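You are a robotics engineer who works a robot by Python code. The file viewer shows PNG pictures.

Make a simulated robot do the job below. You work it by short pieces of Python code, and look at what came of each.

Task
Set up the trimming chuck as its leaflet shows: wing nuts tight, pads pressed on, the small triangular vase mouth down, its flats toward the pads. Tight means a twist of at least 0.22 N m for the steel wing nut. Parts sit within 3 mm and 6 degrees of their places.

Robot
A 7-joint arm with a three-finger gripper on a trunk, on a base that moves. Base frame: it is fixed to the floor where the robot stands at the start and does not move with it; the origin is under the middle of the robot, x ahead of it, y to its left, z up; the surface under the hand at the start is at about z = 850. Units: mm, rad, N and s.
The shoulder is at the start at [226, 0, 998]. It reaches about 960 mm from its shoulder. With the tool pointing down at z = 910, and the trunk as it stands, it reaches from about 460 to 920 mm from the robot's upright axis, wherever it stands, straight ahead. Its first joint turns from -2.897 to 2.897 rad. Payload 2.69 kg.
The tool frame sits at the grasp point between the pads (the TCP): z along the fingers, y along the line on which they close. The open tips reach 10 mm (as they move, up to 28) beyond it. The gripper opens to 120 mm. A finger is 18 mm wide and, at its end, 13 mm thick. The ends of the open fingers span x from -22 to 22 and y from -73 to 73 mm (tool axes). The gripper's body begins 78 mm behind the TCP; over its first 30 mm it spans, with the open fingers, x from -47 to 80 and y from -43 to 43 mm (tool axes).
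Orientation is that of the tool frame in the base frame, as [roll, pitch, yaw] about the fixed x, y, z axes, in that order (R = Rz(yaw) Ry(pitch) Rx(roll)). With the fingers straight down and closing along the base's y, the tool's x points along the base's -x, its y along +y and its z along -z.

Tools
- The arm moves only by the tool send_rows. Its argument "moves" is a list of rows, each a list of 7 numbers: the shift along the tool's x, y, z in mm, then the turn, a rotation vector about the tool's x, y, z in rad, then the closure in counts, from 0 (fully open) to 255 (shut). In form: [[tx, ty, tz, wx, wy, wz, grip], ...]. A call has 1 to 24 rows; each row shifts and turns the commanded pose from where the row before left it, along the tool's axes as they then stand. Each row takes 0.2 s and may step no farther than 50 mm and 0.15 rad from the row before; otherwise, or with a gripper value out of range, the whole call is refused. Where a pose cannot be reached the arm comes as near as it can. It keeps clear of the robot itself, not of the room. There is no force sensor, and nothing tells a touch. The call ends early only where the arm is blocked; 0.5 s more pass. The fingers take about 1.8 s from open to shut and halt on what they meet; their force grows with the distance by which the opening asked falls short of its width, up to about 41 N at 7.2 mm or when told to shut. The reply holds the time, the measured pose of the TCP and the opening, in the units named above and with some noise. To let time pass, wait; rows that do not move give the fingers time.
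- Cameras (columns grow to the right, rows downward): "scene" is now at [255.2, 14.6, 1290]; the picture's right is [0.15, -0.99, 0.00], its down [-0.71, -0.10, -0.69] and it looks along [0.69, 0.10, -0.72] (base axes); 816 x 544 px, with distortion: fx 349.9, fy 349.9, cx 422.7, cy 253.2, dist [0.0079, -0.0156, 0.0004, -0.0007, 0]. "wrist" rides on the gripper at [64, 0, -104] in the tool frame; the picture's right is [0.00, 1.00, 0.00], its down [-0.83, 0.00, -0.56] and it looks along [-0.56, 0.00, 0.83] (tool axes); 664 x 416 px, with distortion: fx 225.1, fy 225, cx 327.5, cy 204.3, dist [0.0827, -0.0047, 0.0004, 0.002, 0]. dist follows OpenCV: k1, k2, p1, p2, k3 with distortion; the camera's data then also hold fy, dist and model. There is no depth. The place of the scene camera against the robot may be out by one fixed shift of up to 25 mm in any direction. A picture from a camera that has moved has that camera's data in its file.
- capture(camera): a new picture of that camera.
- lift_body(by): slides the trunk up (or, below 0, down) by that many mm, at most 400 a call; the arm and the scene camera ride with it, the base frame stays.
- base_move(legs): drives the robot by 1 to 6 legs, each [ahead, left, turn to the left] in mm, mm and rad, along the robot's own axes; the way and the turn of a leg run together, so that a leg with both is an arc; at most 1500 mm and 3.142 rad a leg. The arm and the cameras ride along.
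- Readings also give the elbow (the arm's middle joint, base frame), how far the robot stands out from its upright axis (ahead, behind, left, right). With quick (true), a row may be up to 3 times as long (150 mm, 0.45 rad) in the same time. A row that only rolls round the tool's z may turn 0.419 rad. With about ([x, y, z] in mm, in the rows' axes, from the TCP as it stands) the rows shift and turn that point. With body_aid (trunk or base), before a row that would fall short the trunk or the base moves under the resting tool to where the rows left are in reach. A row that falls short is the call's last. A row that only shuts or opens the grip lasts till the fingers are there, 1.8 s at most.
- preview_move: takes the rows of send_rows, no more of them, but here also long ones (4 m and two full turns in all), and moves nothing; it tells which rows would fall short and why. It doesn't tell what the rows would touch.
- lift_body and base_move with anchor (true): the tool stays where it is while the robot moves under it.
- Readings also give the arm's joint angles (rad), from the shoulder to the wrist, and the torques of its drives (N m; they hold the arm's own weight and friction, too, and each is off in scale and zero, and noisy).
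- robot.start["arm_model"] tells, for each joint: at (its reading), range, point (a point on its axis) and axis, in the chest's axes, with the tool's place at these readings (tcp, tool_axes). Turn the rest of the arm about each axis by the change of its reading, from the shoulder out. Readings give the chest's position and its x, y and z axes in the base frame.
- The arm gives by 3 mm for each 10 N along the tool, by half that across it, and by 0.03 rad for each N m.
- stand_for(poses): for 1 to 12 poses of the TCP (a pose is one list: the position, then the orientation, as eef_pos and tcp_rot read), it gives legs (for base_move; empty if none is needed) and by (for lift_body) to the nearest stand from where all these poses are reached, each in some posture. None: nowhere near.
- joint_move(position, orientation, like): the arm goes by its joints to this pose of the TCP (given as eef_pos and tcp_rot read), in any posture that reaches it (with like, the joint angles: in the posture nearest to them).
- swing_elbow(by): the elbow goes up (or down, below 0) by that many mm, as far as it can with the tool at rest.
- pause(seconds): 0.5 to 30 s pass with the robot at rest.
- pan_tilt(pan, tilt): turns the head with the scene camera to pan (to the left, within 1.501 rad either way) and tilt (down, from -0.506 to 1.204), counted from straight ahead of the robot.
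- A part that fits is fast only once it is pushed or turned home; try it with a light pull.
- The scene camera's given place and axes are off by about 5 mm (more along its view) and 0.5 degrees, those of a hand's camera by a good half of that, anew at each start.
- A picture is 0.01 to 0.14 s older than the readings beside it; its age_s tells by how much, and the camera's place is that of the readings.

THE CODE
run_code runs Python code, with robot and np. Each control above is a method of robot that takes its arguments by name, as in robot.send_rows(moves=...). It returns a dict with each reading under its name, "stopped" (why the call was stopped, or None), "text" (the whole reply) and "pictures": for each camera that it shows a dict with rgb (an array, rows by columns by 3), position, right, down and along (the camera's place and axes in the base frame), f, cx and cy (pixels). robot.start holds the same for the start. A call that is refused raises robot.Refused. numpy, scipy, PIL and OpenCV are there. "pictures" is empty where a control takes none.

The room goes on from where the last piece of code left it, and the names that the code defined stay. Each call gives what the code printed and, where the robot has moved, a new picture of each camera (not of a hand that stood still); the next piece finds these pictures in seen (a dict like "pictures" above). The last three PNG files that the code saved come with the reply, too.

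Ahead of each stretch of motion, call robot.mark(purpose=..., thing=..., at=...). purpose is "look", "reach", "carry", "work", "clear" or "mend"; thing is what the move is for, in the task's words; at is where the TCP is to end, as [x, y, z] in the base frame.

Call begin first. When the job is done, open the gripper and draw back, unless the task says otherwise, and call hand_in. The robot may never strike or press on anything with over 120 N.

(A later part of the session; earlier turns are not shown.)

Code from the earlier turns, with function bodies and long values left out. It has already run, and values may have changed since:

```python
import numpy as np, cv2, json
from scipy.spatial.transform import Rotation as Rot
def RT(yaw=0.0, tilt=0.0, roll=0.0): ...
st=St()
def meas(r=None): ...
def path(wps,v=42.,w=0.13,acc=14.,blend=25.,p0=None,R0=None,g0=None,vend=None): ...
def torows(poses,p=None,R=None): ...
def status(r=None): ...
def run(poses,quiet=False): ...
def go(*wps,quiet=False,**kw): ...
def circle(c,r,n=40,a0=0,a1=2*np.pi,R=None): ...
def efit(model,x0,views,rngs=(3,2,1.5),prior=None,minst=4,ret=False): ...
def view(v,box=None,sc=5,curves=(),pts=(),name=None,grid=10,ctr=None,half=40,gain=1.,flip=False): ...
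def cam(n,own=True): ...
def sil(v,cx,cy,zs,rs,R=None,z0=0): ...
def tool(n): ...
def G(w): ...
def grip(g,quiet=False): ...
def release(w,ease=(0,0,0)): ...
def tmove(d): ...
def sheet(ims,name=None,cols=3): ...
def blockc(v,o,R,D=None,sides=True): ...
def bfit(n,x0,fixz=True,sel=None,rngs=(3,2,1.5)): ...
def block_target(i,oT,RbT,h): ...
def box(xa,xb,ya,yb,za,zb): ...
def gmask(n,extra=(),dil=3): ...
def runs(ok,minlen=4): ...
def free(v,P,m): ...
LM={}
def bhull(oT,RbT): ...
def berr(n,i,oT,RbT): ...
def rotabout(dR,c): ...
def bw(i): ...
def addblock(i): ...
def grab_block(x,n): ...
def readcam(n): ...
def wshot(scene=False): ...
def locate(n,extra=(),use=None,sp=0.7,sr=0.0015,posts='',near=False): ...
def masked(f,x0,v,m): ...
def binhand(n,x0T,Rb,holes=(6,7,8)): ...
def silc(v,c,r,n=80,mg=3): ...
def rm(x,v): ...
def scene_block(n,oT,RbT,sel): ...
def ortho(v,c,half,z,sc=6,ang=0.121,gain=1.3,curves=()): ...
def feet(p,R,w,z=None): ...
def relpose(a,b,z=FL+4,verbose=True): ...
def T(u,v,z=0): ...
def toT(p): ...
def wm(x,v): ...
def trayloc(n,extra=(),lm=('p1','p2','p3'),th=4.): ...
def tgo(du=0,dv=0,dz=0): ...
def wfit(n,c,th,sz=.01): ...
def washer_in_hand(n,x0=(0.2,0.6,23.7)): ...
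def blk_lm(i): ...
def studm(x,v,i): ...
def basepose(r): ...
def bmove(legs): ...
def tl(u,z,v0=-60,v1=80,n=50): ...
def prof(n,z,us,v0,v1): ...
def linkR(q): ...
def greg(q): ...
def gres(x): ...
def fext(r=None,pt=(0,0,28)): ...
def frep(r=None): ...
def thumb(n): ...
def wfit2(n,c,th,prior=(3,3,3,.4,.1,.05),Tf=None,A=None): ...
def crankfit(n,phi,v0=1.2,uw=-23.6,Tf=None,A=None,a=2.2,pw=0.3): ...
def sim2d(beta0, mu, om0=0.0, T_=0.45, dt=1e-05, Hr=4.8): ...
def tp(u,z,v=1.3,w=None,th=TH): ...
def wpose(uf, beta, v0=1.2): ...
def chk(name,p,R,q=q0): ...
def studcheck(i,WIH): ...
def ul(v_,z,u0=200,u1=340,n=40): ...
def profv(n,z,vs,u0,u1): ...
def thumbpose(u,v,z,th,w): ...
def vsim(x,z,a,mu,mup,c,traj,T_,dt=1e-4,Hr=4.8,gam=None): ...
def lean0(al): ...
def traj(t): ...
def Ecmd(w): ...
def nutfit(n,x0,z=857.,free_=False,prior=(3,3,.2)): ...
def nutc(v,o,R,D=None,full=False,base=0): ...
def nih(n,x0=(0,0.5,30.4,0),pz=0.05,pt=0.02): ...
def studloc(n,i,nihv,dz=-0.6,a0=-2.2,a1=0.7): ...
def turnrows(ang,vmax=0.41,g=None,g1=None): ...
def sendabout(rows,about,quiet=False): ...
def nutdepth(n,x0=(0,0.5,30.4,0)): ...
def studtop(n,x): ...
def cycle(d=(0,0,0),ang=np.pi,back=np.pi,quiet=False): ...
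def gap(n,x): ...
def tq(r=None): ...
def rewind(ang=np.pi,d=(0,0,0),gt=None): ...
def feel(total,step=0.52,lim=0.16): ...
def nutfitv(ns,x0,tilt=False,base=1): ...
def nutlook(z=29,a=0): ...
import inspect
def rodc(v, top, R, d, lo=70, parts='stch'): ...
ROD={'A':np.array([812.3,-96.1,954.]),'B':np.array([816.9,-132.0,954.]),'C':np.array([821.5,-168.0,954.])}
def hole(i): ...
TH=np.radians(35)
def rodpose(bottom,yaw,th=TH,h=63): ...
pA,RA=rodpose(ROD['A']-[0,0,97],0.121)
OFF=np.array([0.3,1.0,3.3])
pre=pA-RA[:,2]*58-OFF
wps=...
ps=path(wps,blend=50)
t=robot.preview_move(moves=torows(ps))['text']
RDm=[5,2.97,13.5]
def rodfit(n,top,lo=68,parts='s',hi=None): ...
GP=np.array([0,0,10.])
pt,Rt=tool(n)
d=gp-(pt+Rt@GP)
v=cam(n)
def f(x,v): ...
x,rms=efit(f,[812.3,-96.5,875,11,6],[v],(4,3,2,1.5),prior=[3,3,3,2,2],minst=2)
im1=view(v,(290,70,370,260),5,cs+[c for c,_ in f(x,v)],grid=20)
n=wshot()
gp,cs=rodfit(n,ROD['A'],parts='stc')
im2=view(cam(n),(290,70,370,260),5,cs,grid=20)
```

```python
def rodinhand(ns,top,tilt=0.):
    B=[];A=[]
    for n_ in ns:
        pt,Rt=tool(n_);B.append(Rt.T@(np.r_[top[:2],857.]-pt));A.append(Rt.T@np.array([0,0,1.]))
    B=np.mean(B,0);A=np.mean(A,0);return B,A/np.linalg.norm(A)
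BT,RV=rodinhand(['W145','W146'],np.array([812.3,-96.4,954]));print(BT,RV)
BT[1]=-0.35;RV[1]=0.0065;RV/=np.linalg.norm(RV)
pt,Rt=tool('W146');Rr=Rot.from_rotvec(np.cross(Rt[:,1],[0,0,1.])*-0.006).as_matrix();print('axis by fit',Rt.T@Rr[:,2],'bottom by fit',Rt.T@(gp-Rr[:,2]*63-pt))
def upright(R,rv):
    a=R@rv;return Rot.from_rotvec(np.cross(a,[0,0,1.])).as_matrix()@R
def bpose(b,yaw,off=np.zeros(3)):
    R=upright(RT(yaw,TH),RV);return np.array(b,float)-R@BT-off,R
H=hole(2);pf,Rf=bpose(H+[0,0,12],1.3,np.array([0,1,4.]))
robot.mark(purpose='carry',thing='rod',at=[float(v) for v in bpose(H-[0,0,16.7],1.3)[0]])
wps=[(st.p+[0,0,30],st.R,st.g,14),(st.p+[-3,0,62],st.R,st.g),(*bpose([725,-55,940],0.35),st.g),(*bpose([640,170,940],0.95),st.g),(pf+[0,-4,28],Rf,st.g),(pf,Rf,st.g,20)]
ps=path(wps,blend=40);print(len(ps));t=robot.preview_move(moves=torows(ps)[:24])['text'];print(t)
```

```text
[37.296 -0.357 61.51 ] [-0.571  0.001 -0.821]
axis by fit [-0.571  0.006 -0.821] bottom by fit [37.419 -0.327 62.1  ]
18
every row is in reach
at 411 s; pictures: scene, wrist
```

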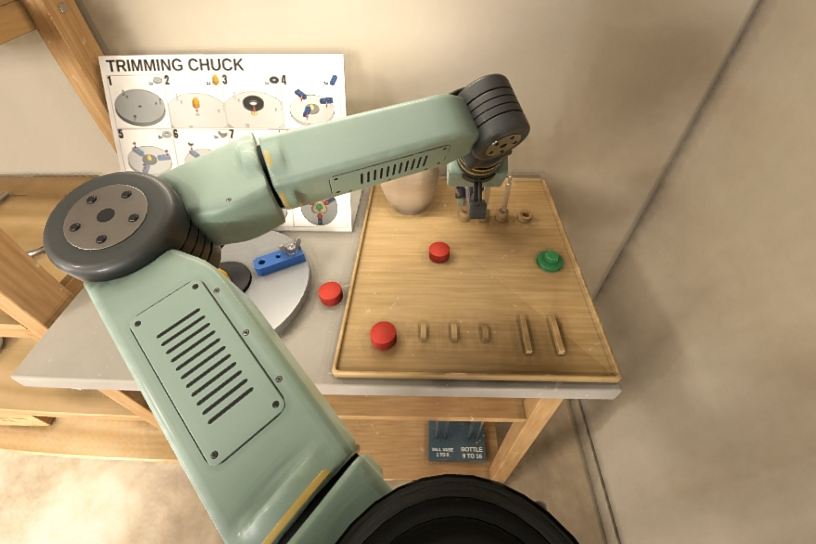

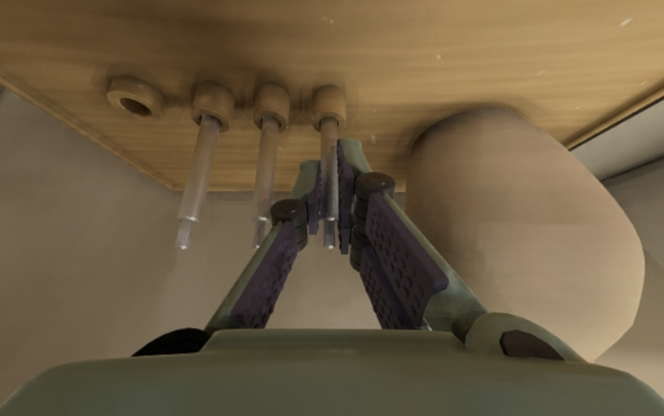

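```python
run(ps);frep()
n=wshot(scene=True)
def rodcurves(v,pt,Rt,BT,RV,L=97):
    b=pt+Rt@BT;a=Rt@RV;R=Rot.from_rotvec(np.cross([0,0,1.],a)).as_matrix();C=R.T@(v['position']-b);psi=np.arctan2(C[1],C[0])
    zs=np.linspace(3,38,14)
    return sil(v,b[0],b[1],zs,5+0*zs,R,b[2])[0]+[circle(b+a*0.8,5,14,psi-1.3,psi+1.3,R)]
pt,Rt=tool(n);v=cam(n);vs=cam('S'+n[1:])
sheet([view(v,ctr=H+[0,0,20],half=(45,50),sc=8,curves=rodcurves(v,pt,Rt,BT,RV)+[circle(H,5.9)]),view(vs,ctr=H+[0,0,40],half=(45,50),sc=8,curves=rodcurves(vs,pt,Rt,BT,RV)+[circle(H,5.9)])],'a.png',2)
```

```text
t 415.4 pos [606.6 326.9 972.6] err [-0.086 -0.387  4.704] roterr [ 0.003 -0.001 -0.002] w 9.9 stop None
  q [-1.782, 1.817, 1.295, 1.923, 1.852, 1.672, 1.724] tau [0.21, 22.21, -13.56, -2.21, 1.21, -0.02, 0.13] chest z 998.4
F(u,v,z) [0.6 1.1 0.1] [ 0.38  0.25  0.16 -0.47 -0.37  0.1   0.03]
W147 tool [606.79 327.12 972.32] tool-cmd [ 0.11 -0.17  4.43] [ 2.  -0.8 -1.5] | read-tool [-0.2 -0.2  0.3]
at 415 s; pictures: scene, wrist, a.png
```

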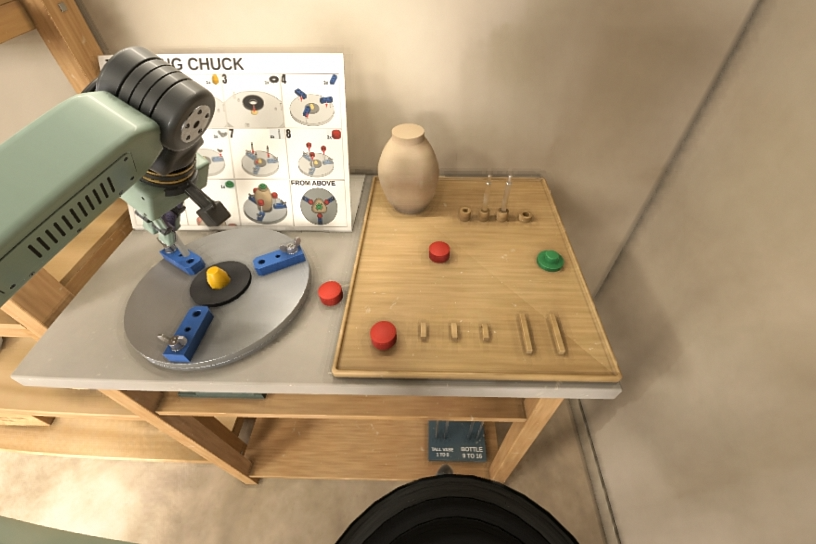

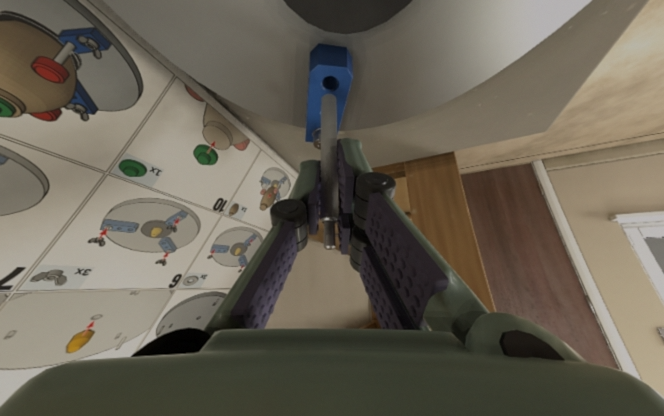

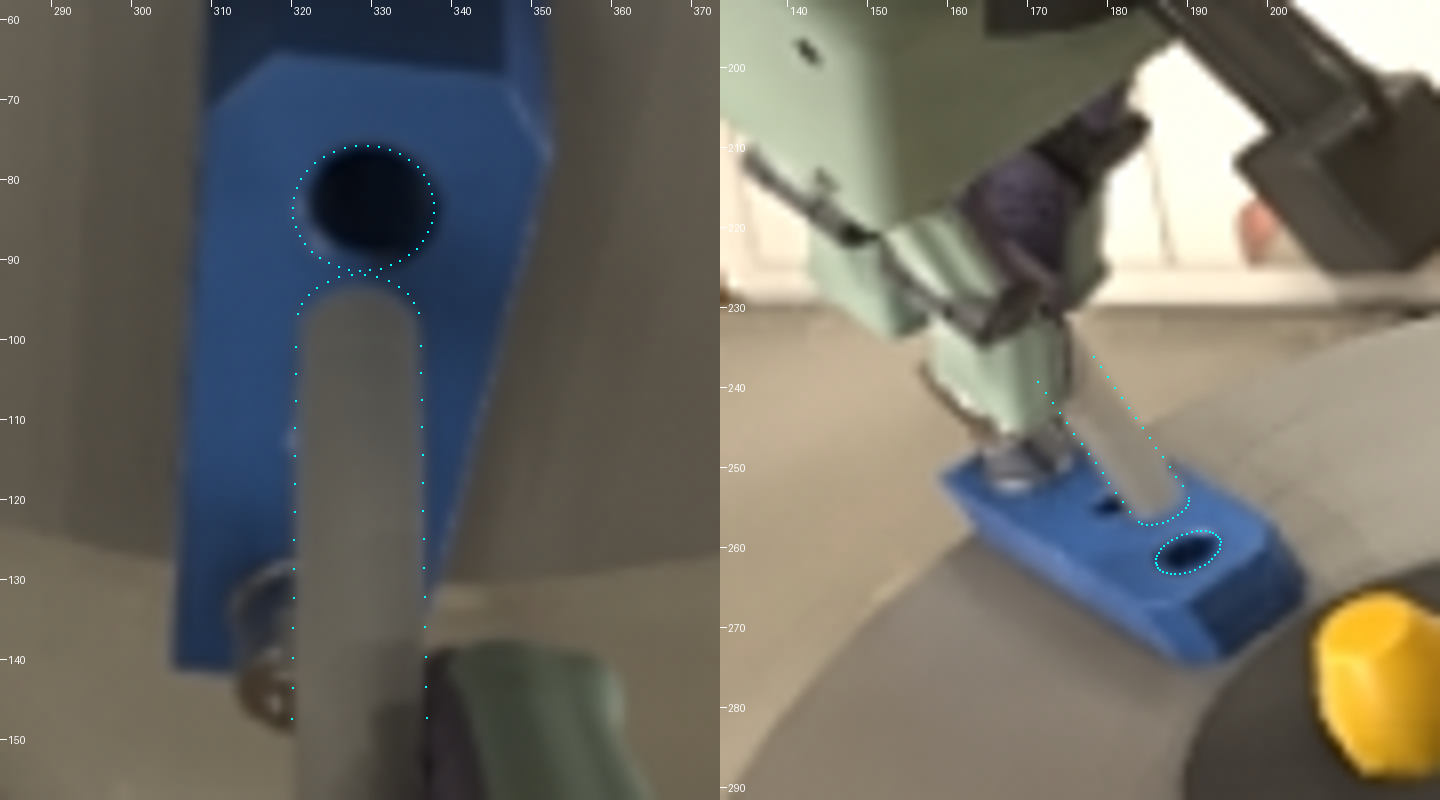

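```python
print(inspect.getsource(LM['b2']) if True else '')
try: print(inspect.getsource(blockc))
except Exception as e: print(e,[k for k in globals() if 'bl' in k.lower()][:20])
def holefit(v,H,r0=5.9):
    f=lambda x,v:[(circle([x[0],x[1],H[2]],x[2],36),None)]
    x,rms=efit(f,[H[0],H[1],r0],[v],(2,1.5,1.2),prior=[3,3,.3],minst=2);return x,rms,[c for c,_ in f(x,v)]
def footfit(n,BT,RV,ch=1.0,scene=True,zmin=3):
    pt,Rt=tool(n);b0=pt+Rt@BT;a=Rt@RV;out=[]
    for v in ([cam(n),cam('S'+n[1:])] if scene else [cam(n)]):
        los=b0-v['position'];s_=np.cross(los,[0,0,1.]);s_/=np.linalg.norm(s_)
        def f(x,v):
            b=b0+s_*x[0]+a*x[1];R=Rot.from_rotvec(np.cross([0,0,1.],a)).as_matrix();C=R.T@(v['position']-b);psi=np.arctan2(C[1],C[0]);zs=np.linspace(zmin,26,12)
            return [(c,None) for c in sil(v,b[0],b[1],zs,5+0*zs,R,b[2])[0]+[circle(b+a*ch,5,14,psi-1.2,psi+1.2,R)]]
        x,rms=efit(f,[0,0],[v],(2.5,2,1.5),prior=[3,3],minst=2);out.append((s_,x,rms,[c for c,_ in f(x,v)]))
    return b0,out
b0,out=footfit(n,BT,RV);print(b0-H)
ims=[]
for (s_,x,rms,cs),vv in zip(out,(v,vs)):
    xh,r2,ch_=holefit(vv,H);print('side',s_.round(2),'rod',x.round(2),round(rms,2),'hole',(xh[:2]-H[:2]).round(2),xh[2].round(2),round(r2,2),'lateral rod-hole',round((b0+s_*x[0]-np.r_[xh[:2],0])@s_,2))
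    ims.append(view(vv,ctr=H+[0,0,10],half=(25,28),sc=14,curves=cs+ch_))
sheet(ims,'a.png',2)
```

```text
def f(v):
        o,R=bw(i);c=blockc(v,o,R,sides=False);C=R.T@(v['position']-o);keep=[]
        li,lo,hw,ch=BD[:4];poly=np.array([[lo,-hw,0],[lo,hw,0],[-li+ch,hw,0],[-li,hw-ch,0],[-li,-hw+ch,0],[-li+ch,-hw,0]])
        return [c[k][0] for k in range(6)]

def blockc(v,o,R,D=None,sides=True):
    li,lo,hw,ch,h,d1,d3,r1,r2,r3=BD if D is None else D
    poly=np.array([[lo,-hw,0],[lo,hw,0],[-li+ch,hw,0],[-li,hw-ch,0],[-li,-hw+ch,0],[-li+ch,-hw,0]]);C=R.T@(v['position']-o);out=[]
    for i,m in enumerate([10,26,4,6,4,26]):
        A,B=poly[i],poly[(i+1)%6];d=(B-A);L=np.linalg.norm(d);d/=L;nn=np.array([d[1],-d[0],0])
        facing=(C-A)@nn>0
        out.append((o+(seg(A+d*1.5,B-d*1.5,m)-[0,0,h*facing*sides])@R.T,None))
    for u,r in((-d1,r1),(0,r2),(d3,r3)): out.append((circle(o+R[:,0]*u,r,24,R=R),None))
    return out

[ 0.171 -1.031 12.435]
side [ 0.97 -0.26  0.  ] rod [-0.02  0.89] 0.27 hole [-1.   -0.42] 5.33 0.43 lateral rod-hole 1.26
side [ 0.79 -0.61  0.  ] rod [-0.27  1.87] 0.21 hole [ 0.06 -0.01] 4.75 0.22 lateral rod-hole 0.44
at 415 s; pictures: a.png
```

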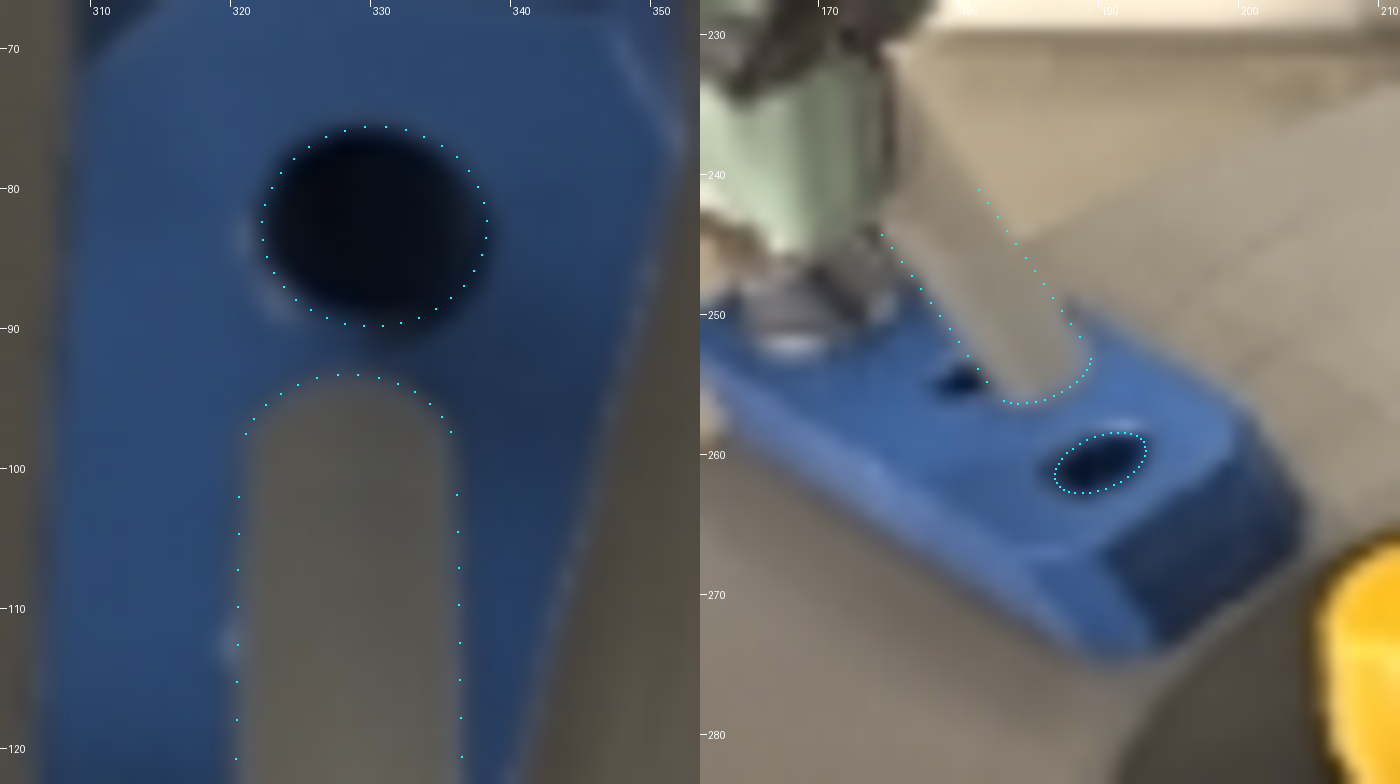

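```python
def rodcheck(H,scene=True,r0=5.9):
    n=wshot(scene=scene);b0,out=footfit(n,BT,RV,scene=scene);pt,Rt=tool(n);print('foot-hole model',(b0-H).round(2),'lean mrad',((Rt@RV)[:2]*1000).round(1))
    ims=[]
    for (s_,x,rms,cs),vv in zip(out,[cam(n)]+([cam('S'+n[1:])] if scene else [])):
        print(' side',s_.round(2),'rod',x.round(2),round(rms,2),'lateral',round((b0+s_*x[0]-H)@s_,2))
        ims.append(view(vv,ctr=H+[0,0,4],half=(22,22),sc=14,curves=cs+[(circle(H,r0),1)]))
        ims.append(view(vv,ctr=H+[0,0,4],half=(22,22),sc=14,gain=1.5))
    sheet(ims,'a.png',2);return n
go((st.p+[-0.55,0.45,-10.5],st.R,st.g),v=8,acc=5);frep()
n=rodcheck(H)
```

```text
t 416.5 pos [606.9 327.9 960.7] err [0.764 0.163 3.304] roterr [ 0.002  0.    -0.002] w 9.9 stop None
  q [-1.787, 1.805, 1.314, 1.939, 1.868, 1.66, 1.714] tau [-0.47, 21.64, -13.56, -2.14, 1.54, -0.2, 0.08] chest z 998.4
F(u,v,z) [-0.5 -0.8  1. ] [-0.3  -0.31  0.21 -0.53 -0.04 -0.09 -0.02]
W148 tool [606.84 328.07 960.65] tool-cmd [0.7  0.33 3.25] [ 1.1  0.4 -2.4] | read-tool [ 0.1 -0.2  0.1]
foot-hole model [ 0.13 -0.14  0.75] lean mrad [ 0.4 -1.1]
 side [ 0.97 -0.26  0.  ] rod [-0.02  0.87] 0.16 lateral 0.14
 side [ 0.79 -0.61  0.  ] rod [-0.57 -2.28] 0.4 lateral -0.38
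at 416 s; pictures: scene, wrist, a.png
```

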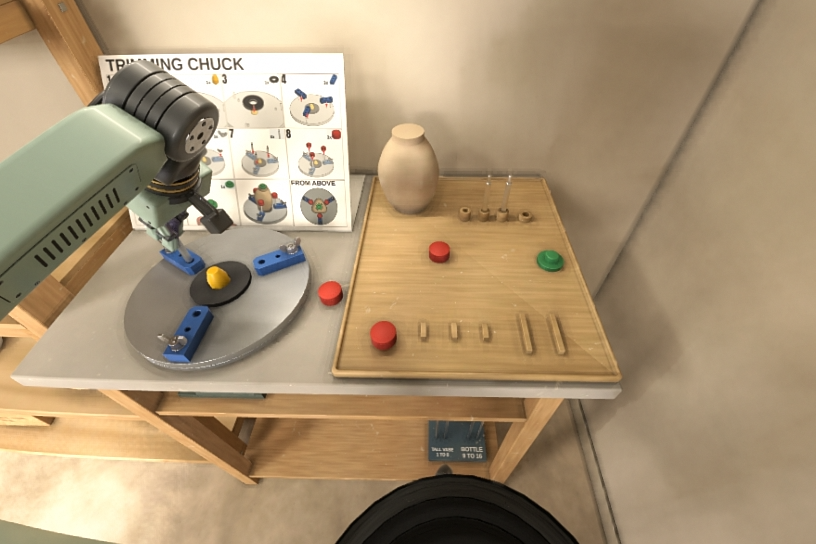

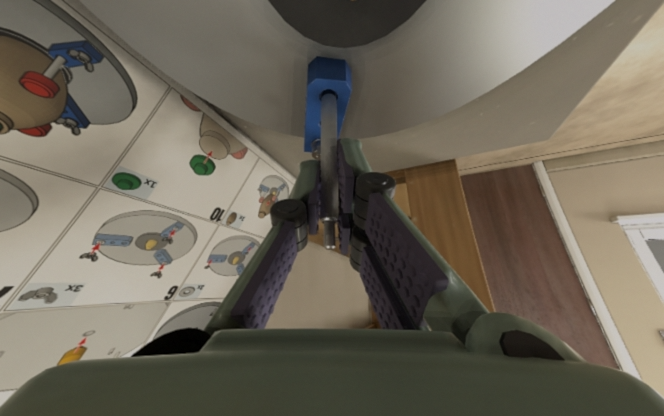

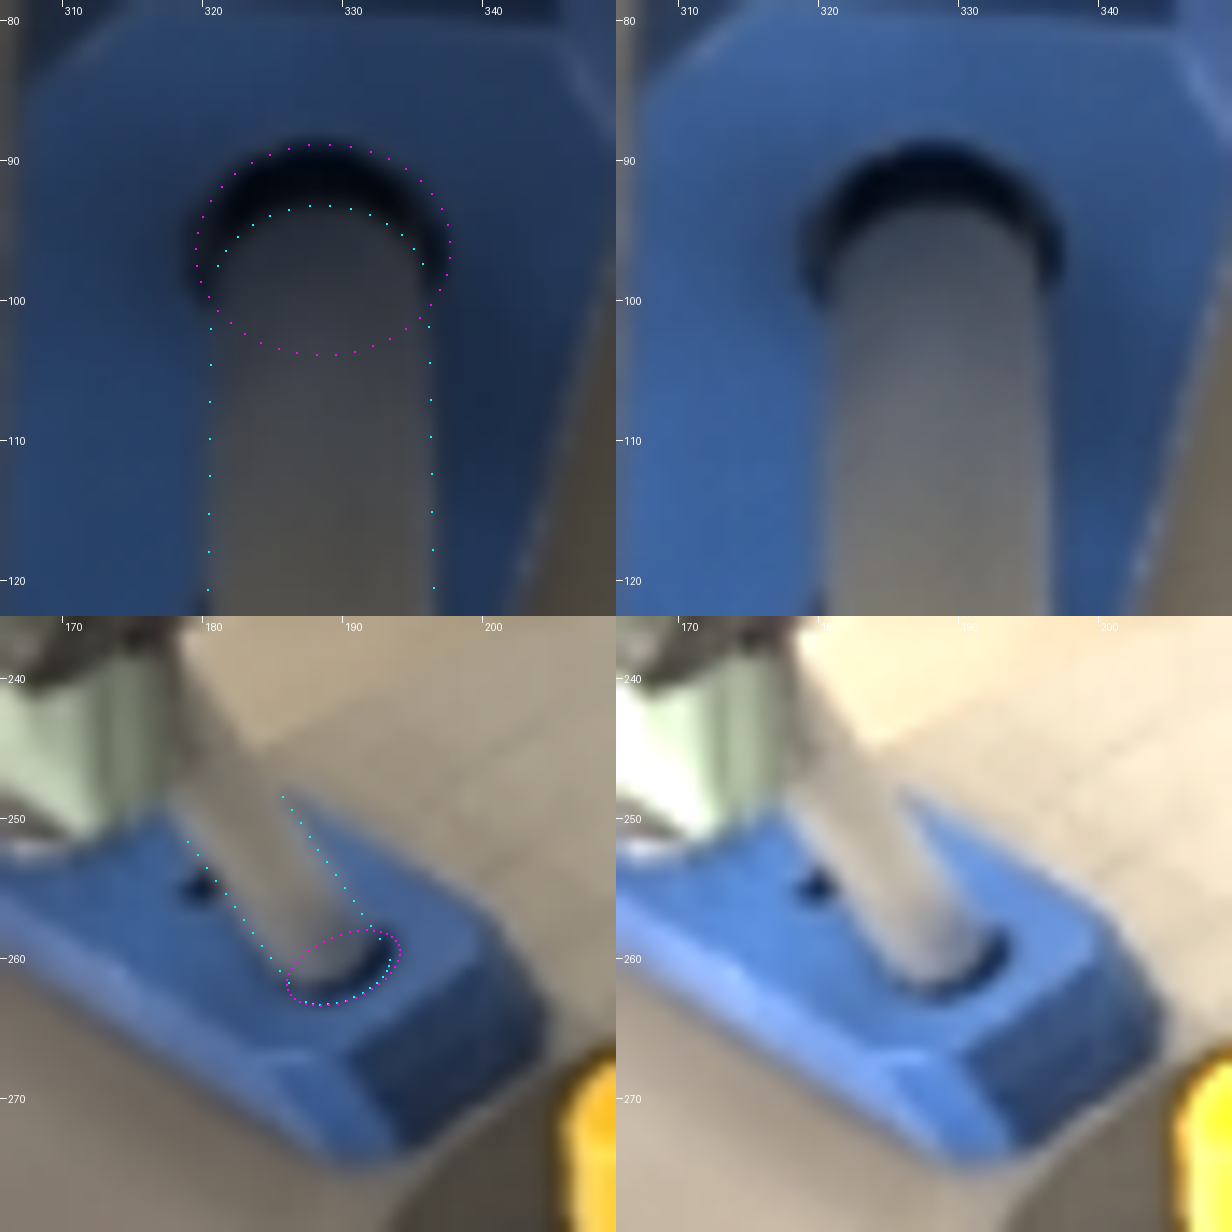

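```python
p=st.p+[0.05,-0.4,-1]
go((p,st.R,st.g),(p+[0,0,-6],st.R,st.g),v=3,acc=3,blend=1);frep()
n=rodcheck(H)
```

```text
t 417.4 pos [606.4 328.4 956.3] err [0.214 1.063 5.904] roterr [-0.     0.001 -0.002] w 9.9 stop None
  q [-1.789, 1.798, 1.323, 1.944, 1.873, 1.655, 1.709] tau [-0.51, 21.64, -13.5, -2.41, 1.52, -0.06, 0.08] chest z 998.4
F(u,v,z) [-0.1 -0.9  1.1] [-0.34 -0.33  0.3  -0.89 -0.06  0.04 -0.02]
W149 tool [606.56 328.27 955.84] tool-cmd [0.37 0.93 5.44] [-0.3  1.  -1.8] | read-tool [-0.2  0.1  0.5]
foot-hole model [-0.19 -0.05 -4.06] lean mrad [1.  0.3]
 side [ 0.97 -0.26  0.  ] rod [-0.04  0.13] 0.53 lateral -0.21
 side [ 0.79 -0.61  0.  ] rod [ 0.23 -3.  ] 0.36 lateral 0.1
at 417 s; pictures: scene, wrist, a.png
```

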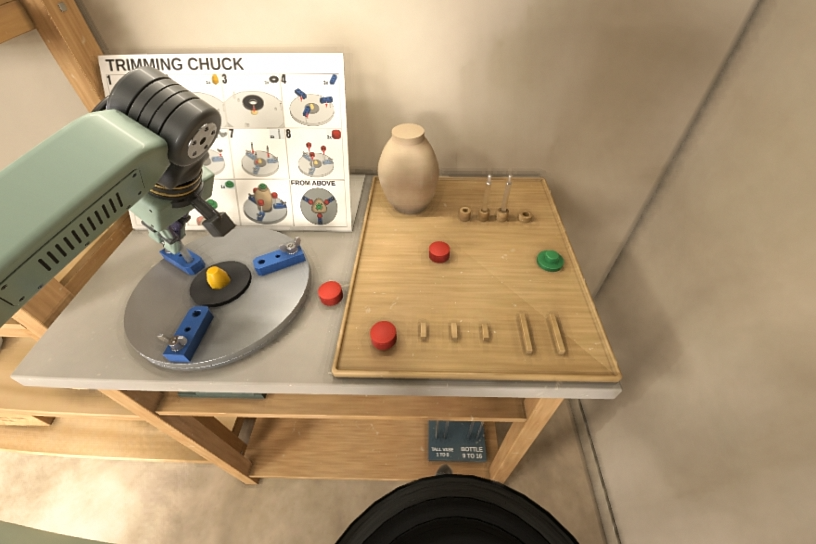

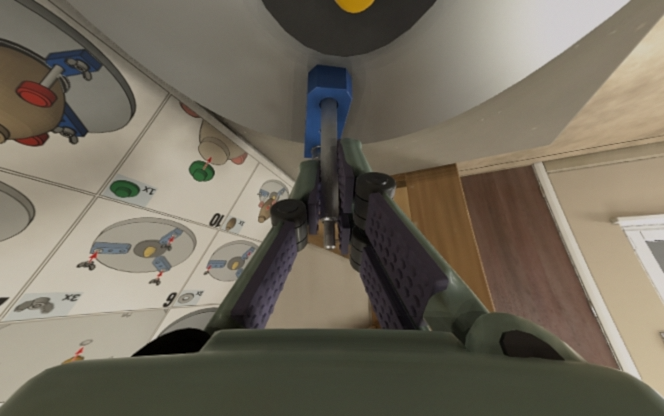

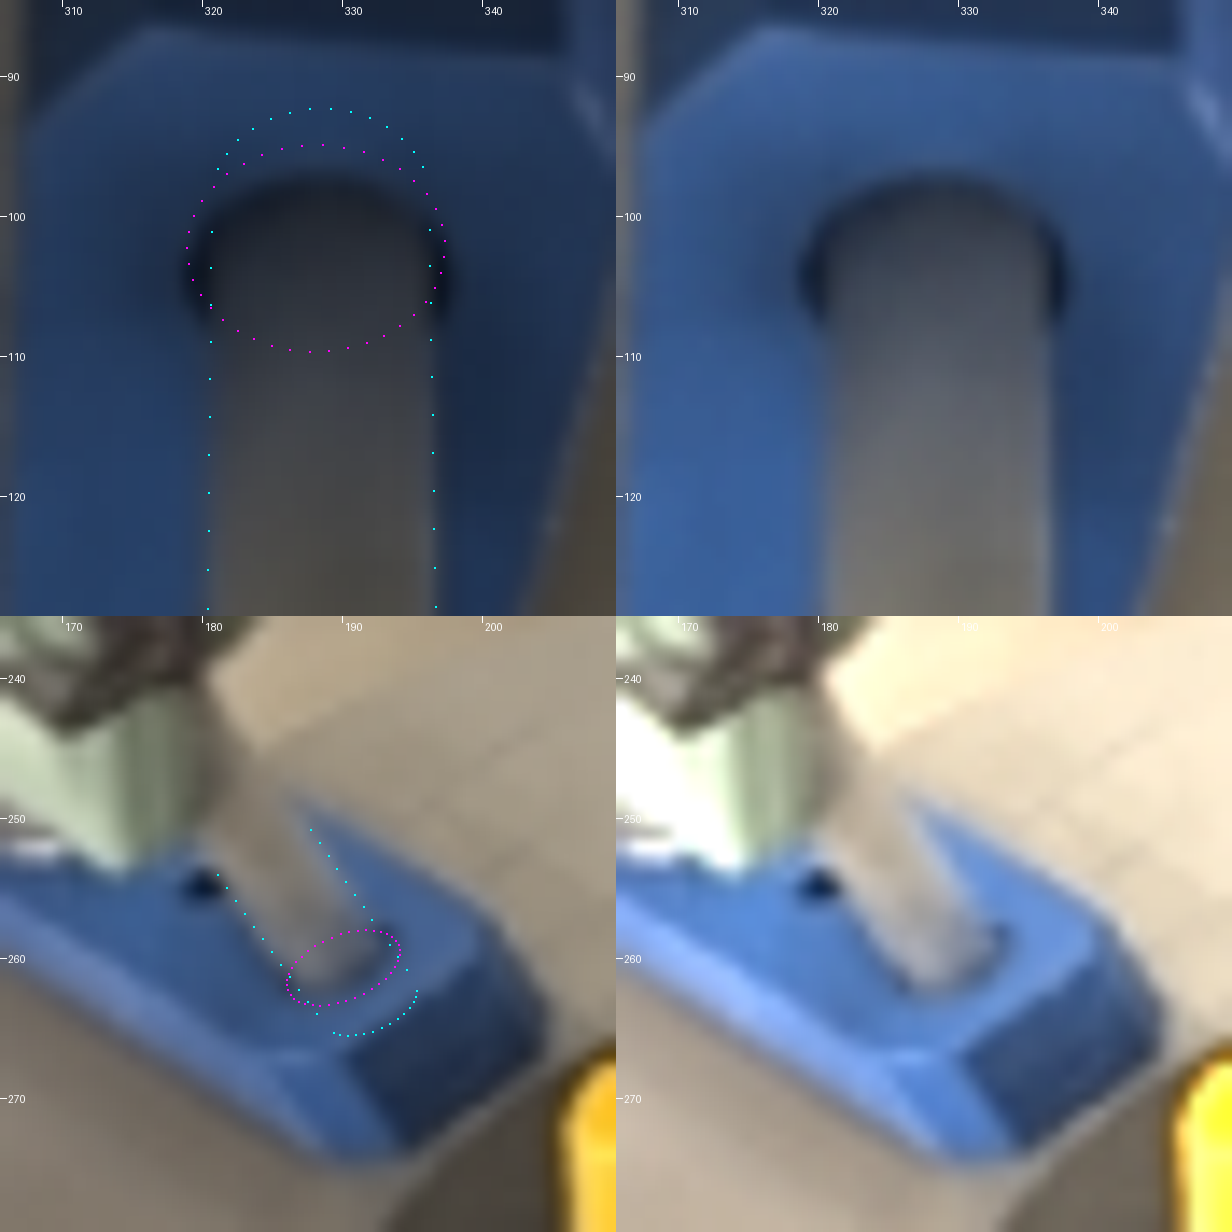

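```python
robot.mark(purpose='work',thing='rod',at=[606.5,328.2,943.2])
def depth(H=None):
    p,R=meas(st.last);b=p+R@BT;F,e=fext();print('foot z',round(b[2],2),'cmd z',round(st.p[2],2),'F',F.round(1),'w',st.last['gripper_width']);return b[2],F
go((st.p+[0,0,-9],st.R,st.g),v=4,acc=3,quiet=True);z,F=depth()
for k in range(4):
    if F[2]>9: break
    run([(st.p+[0,0,-2.5],st.R.copy(),st.g)],quiet=True);z,F=depth()
status()
n=wshot(scene=True)
sheet([view(cam(n),(290,90,370,260),5,grid=20),view(cam('S'+n[1:]),ctr=H+[0,0,40],half=(45,50),sc=8)],'a.png',2)
```

```text
foot z 874.99 cmd z 941.4 F [-0.2 -2.6  1.5] w 9.9
foot z 871.8 cmd z 938.9 F [ 0.1 -1.4  1.3] w 9.9
foot z 871.7 cmd z 936.4 F [-0.5 -3.4  4.8] w 9.9
foot z 871.6 cmd z 933.9 F [-0.6 -4.3 12.2] w 9.9
t 419.8 pos [604.6 327.2 943.4] err [-1.586 -0.137  9.504] roterr [-0.001 -0.004  0.   ] w 9.9 stop None
  q [-1.791, 1.772, 1.337, 1.96, 1.902, 1.649, 1.698] tau [-1.24, 17.8, -8.52, -2.09, 0.71, 0.22, 0.11] chest z 998.9
W150 tool [605.47 327.51 942.7 ] tool-cmd [-0.71  0.18  8.8 ] [-0.3 -4.4 -1.6] | read-tool [-0.9 -0.3  0.7]
at 420 s; pictures: scene, wrist, a.png
```

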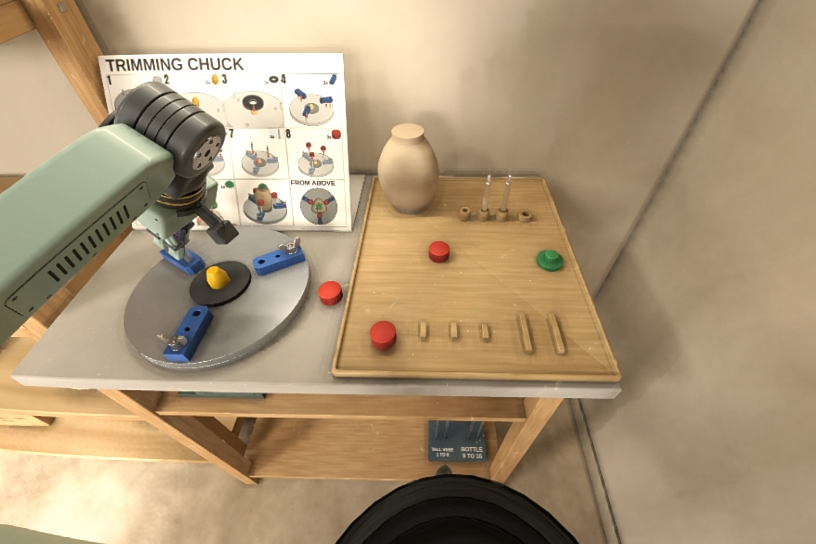

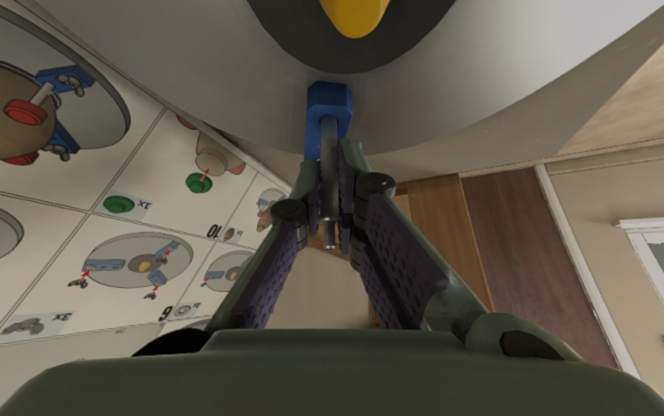

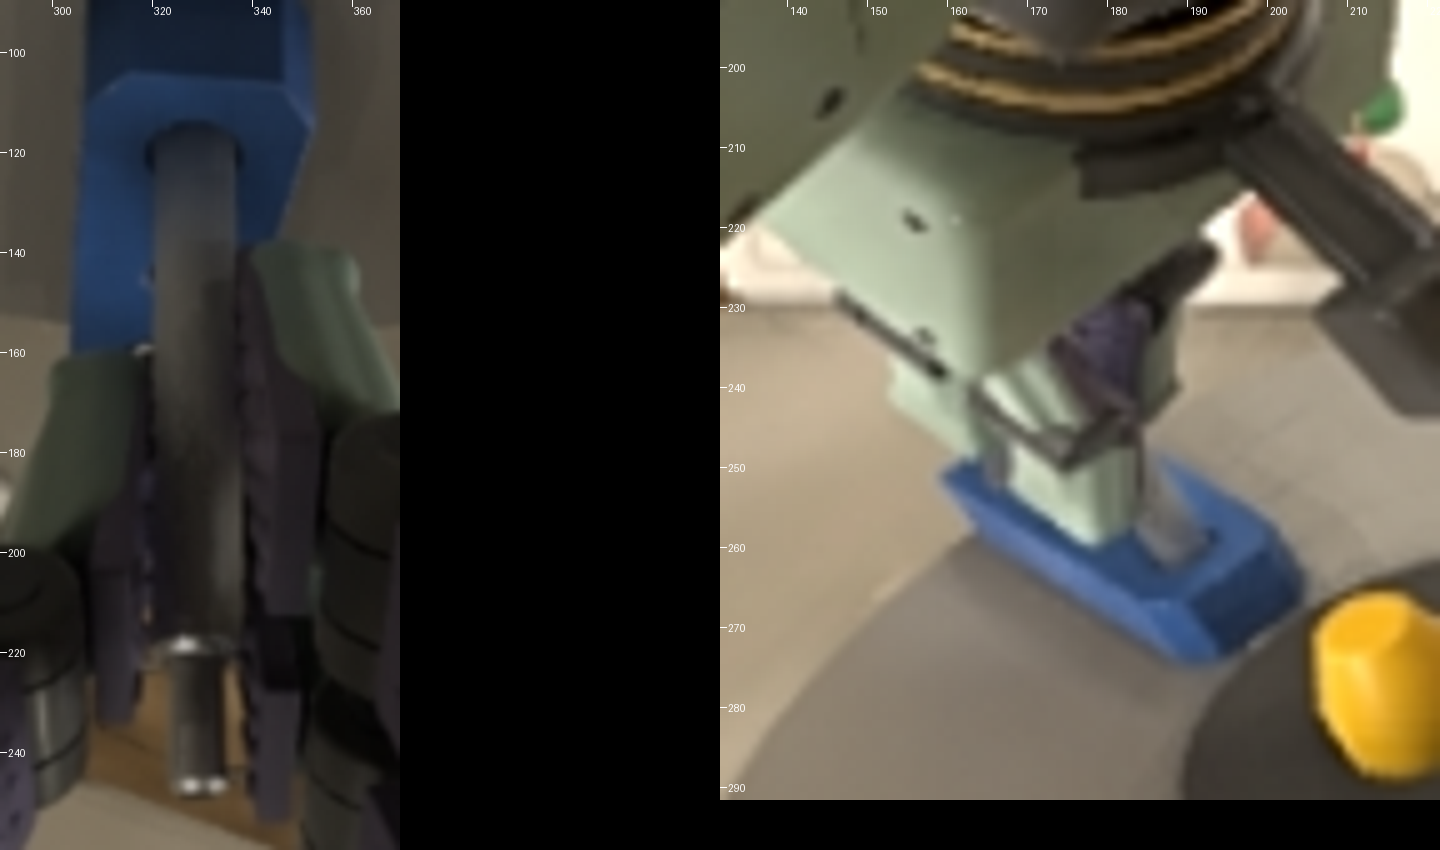

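```python
def collarfit(n,c0):
    v=cam(n)
    def f(x,v):
        c=np.array([x[0],x[1],877.1]);psi=np.arctan2(*(v['position']-c)[[1,0]]);zs=np.linspace(860,875,8)
        return [(circle(c,10.13,30,psi-1.9,psi+1.9),None),(circle(c,6.25,20,psi-1.9,psi+1.9),None),(circle([x[0],x[1],857],10.13,20,psi-1.2,psi+1.2),None)]+[(c_,None) for c_ in sil(v,x[0],x[1],zs,10.13+0*zs)[0]]
    x,rms=efit(f,c0[:2],[v],(3,2,1.5),prior=[3,3],minst=2);return x,rms,[c for c,_ in f(x,v)]
for k in 'ABC':
    for n_ in ('W144','W145','W146'): x,rms,_=collarfit(n_,ROD[k]);print(k,n_,x.round(2),round(rms,2))
ROD['B'][:2]=collarfit('W145',ROD['B'])[0];ROD['C'][:2]=collarfit('W145',ROD['C'])[0]
def leave_and_reach(k,mid):
    robot.mark(purpose='clear',thing='rod',at=[float(v) for v in st.p-st.R[:,2]*60])
    ps,p=release(24,(0,0,3.5));run(ps,quiet=True)
    pB,RB=rodpose(ROD[k]-[0,0,97],0.121);pre=pB-RB[:,2]*58-np.array([-1.0,-0.3,3.3])
    robot.mark(purpose='reach',thing='rod',at=[float(v) for v in pB])
    wps=[(st.p-st.R[:,2]*68,st.R,G(24))]+mid+[(pre-RB[:,2]*30,RB,G(22)),(pre,RB,G(22))]
    ps=path(wps,blend=25);print(len(ps));t=robot.preview_move(moves=torows(ps)[:24])['text'];print(t)
    return ps,t
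ps,t=leave_and_reach('B',[([650,90,1020],RT(0.7,TH),G(22))])
if t.startswith('every'):
    run(ps);n=wshot(scene=True)
    gp,cs=rodfit(n,ROD['B'])
    sheet([view(cam(n),(250,40,410,260),4,cs,grid=20),view(cam('S'+n[1:]),ctr=H+[0,0,40],half=(45,50),sc=8,curves=rodc(cam('S'+n[1:]),H+[0,0,80.3],np.eye(3),RDm))],'a.png',2)
```

```text
A W144 [811.2  -97.82] 0.58
A W145 [812.28 -96.57] 0.36
A W146 [812.9  -96.27] 0.5
B W144 [ 815.63 -133.36] 0.55
B W145 [ 816.96 -132.11] 0.53
B W146 [ 817.4  -132.18] 0.44
C W144 [ 819.98 -168.98] 0.51
C W145 [ 821.17 -167.62] 0.41
C W146 [ 821.78 -168.14] 0.52
16
every row is in reach
t 424.3 pos [ 778.3 -136.2  975.4] err [-0.946  0.322  2.998] roterr [ 0.001 -0.001  0.001] w 21.4 stop None
  q [-0.995, 1.847, 1.248, 2.084, 1.752, 1.518, 1.883] tau [-0.49, 18.87, -13.48, -2.56, 1.44, -0.38, 0.02] chest z 999.1
W151 tool [ 778.53 -135.78  975.19] tool-cmd [-0.71  0.75  2.79] [ 0.7 -0.9  0.4] | read-tool [-0.2 -0.4  0.2]
rod shift [0.203 0.   ] 0.22 grip pt [ 816.94 -131.91  920.  ] in tool [ 0.11 -0.85 67.34]
at 424 s; pictures: scene, wrist, a.png
```

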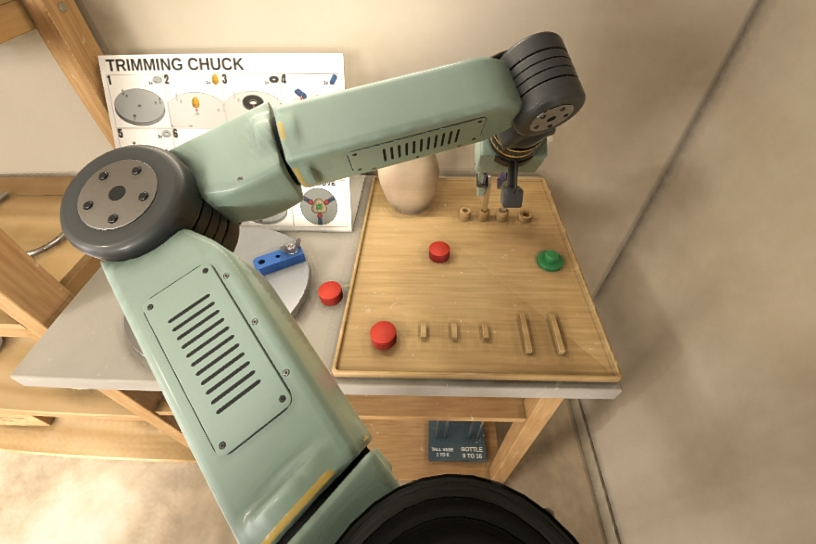

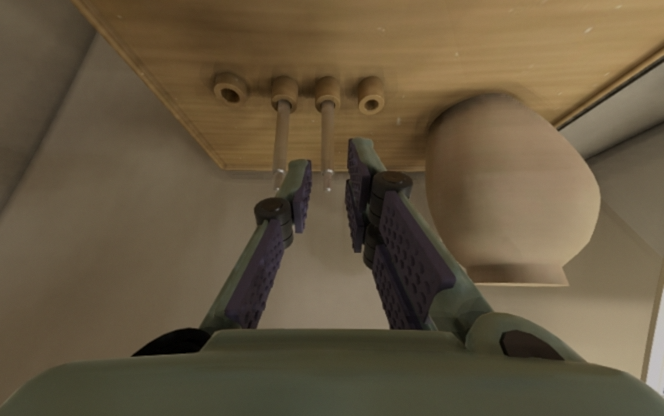

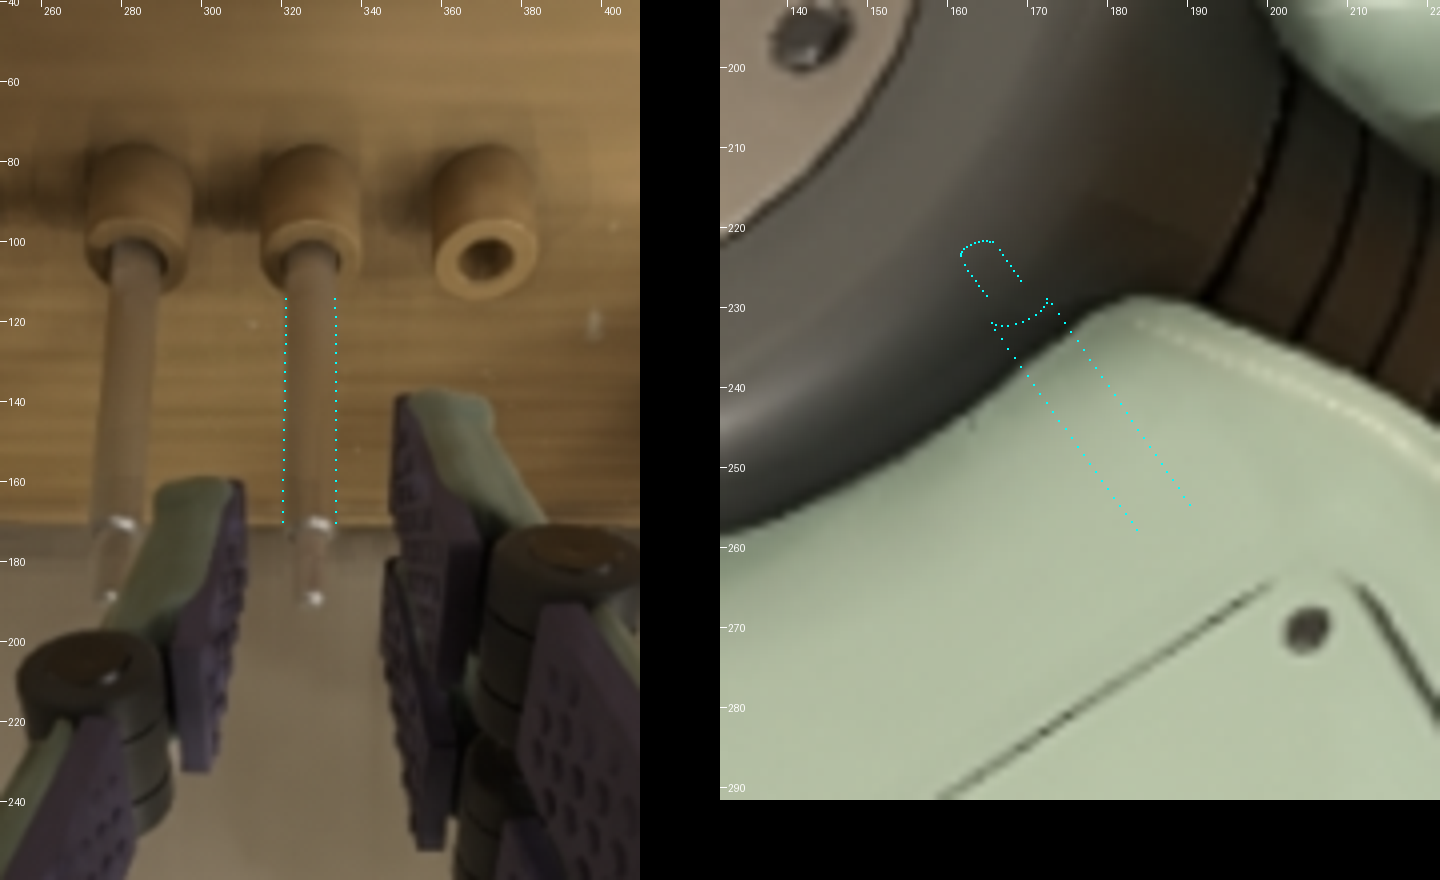

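```python
def pickrod(k,gp):
    global BT,RV
    pt,Rt=tool(n);d=gp-(pt+Rt@GP)
    go((st.p+d+[-0.5,-0.6,0.1],st.R,G(21)),v=22,acc=9);frep()
    n1=wshot();g1,cs1=rodfit(n1,ROD[k],parts='stc');x,rms,cc=collarfit(n1,ROD[k]);print('collar',x.round(2),round(rms,2))
    pt,Rt=tool(n1);ey=(Rt.T@(g1-pt))[1]
    if abs(ey)>1.3: run([(tmove([0,ey,0]),st.R.copy(),st.g)],quiet=True)
    grip(G(2));frep()
    n2=wshot();g2,cs2=rodfit(n2,ROD[k],parts='stc');x2,rms,_=collarfit(n2,ROD[k]);print('collar',x2.round(2),round(rms,2))
    sheet([view(cam(n1),(290,70,370,260),5,cs1+cc,grid=20),view(cam(n2),(290,70,370,260),5,cs2,grid=20)],'a.png',2)
    B=[]
    for n_,xx in ((n1,x),(n2,x2)):
        pt,Rt=tool(n_);B.append(Rt.T@(np.r_[(xx+ROD[k][:2])/2,857.]-pt))
    print(np.round(B,2),Rt.T@[0,0,1.])
    return n1,n2,np.mean(B,0)
n1,n2,B=pickrod('B',gp)
```

```text
t 425.7 pos [ 808.3 -132.4  929.4] err [-3.151  1.56   3.901] roterr [ 0.001 -0.001 -0.   ] w 21.4 stop None
  q [-0.962, 1.792, 1.368, 2.04, 1.859, 1.443, 1.892] tau [0.08, 20.56, -13.64, -2.15, 1.38, -0.33, 0.07] chest z 999.1
F(u,v,z) [-0.3  0.2  0.9] [ 0.25 -0.28  0.27 -0.53 -0.14 -0.   -0.03]
W152 tool [ 809.16 -132.54  929.5 ] tool-cmd [-2.29  1.42  4.  ] [ 0.3 -1.5  0. ] | read-tool [-0.9  0.1 -0.1]
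rod shift [-0.071 -0.003] 0.21 grip pt [ 816.97 -132.19  920.  ] in tool [-0.92 -0.59 12.26]
collar [ 816.97 -132.37] 0.45
t 426.6 pos [ 808.3 -132.5  929.4] err [-3.151  1.46   3.901] roterr [ 0.001 -0.001  0.002] w 10.2 stop None
  q [-0.962, 1.792, 1.368, 2.04, 1.859, 1.443, 1.892] tau [-0.24, 20.89, -14.05, -2.24, 1.32, -0.24, 0.08] chest z 999.1
F(u,v,z) [ 0.6 -0.2 -0.1] [-0.07  0.05 -0.14 -0.62 -0.2   0.09 -0.02]
W153 tool [ 809.16 -132.59  929.45] tool-cmd [-2.29  1.37  3.96] [ 0.2 -1.5  1.1] | read-tool [-0.9  0.1 -0.1]
rod shift [ 0.571 -0.   ] 0.36 grip pt [ 816.89 -131.55  920.  ] in tool [-0.95  0.09 12.22]
collar [ 816.94 -132.25] 0.47
[[35.31 -0.66 63.8 ]
 [35.28 -0.54 63.76]] [-0.575  0.    -0.818]
at 427 s; pictures: scene, wrist, a.png
```

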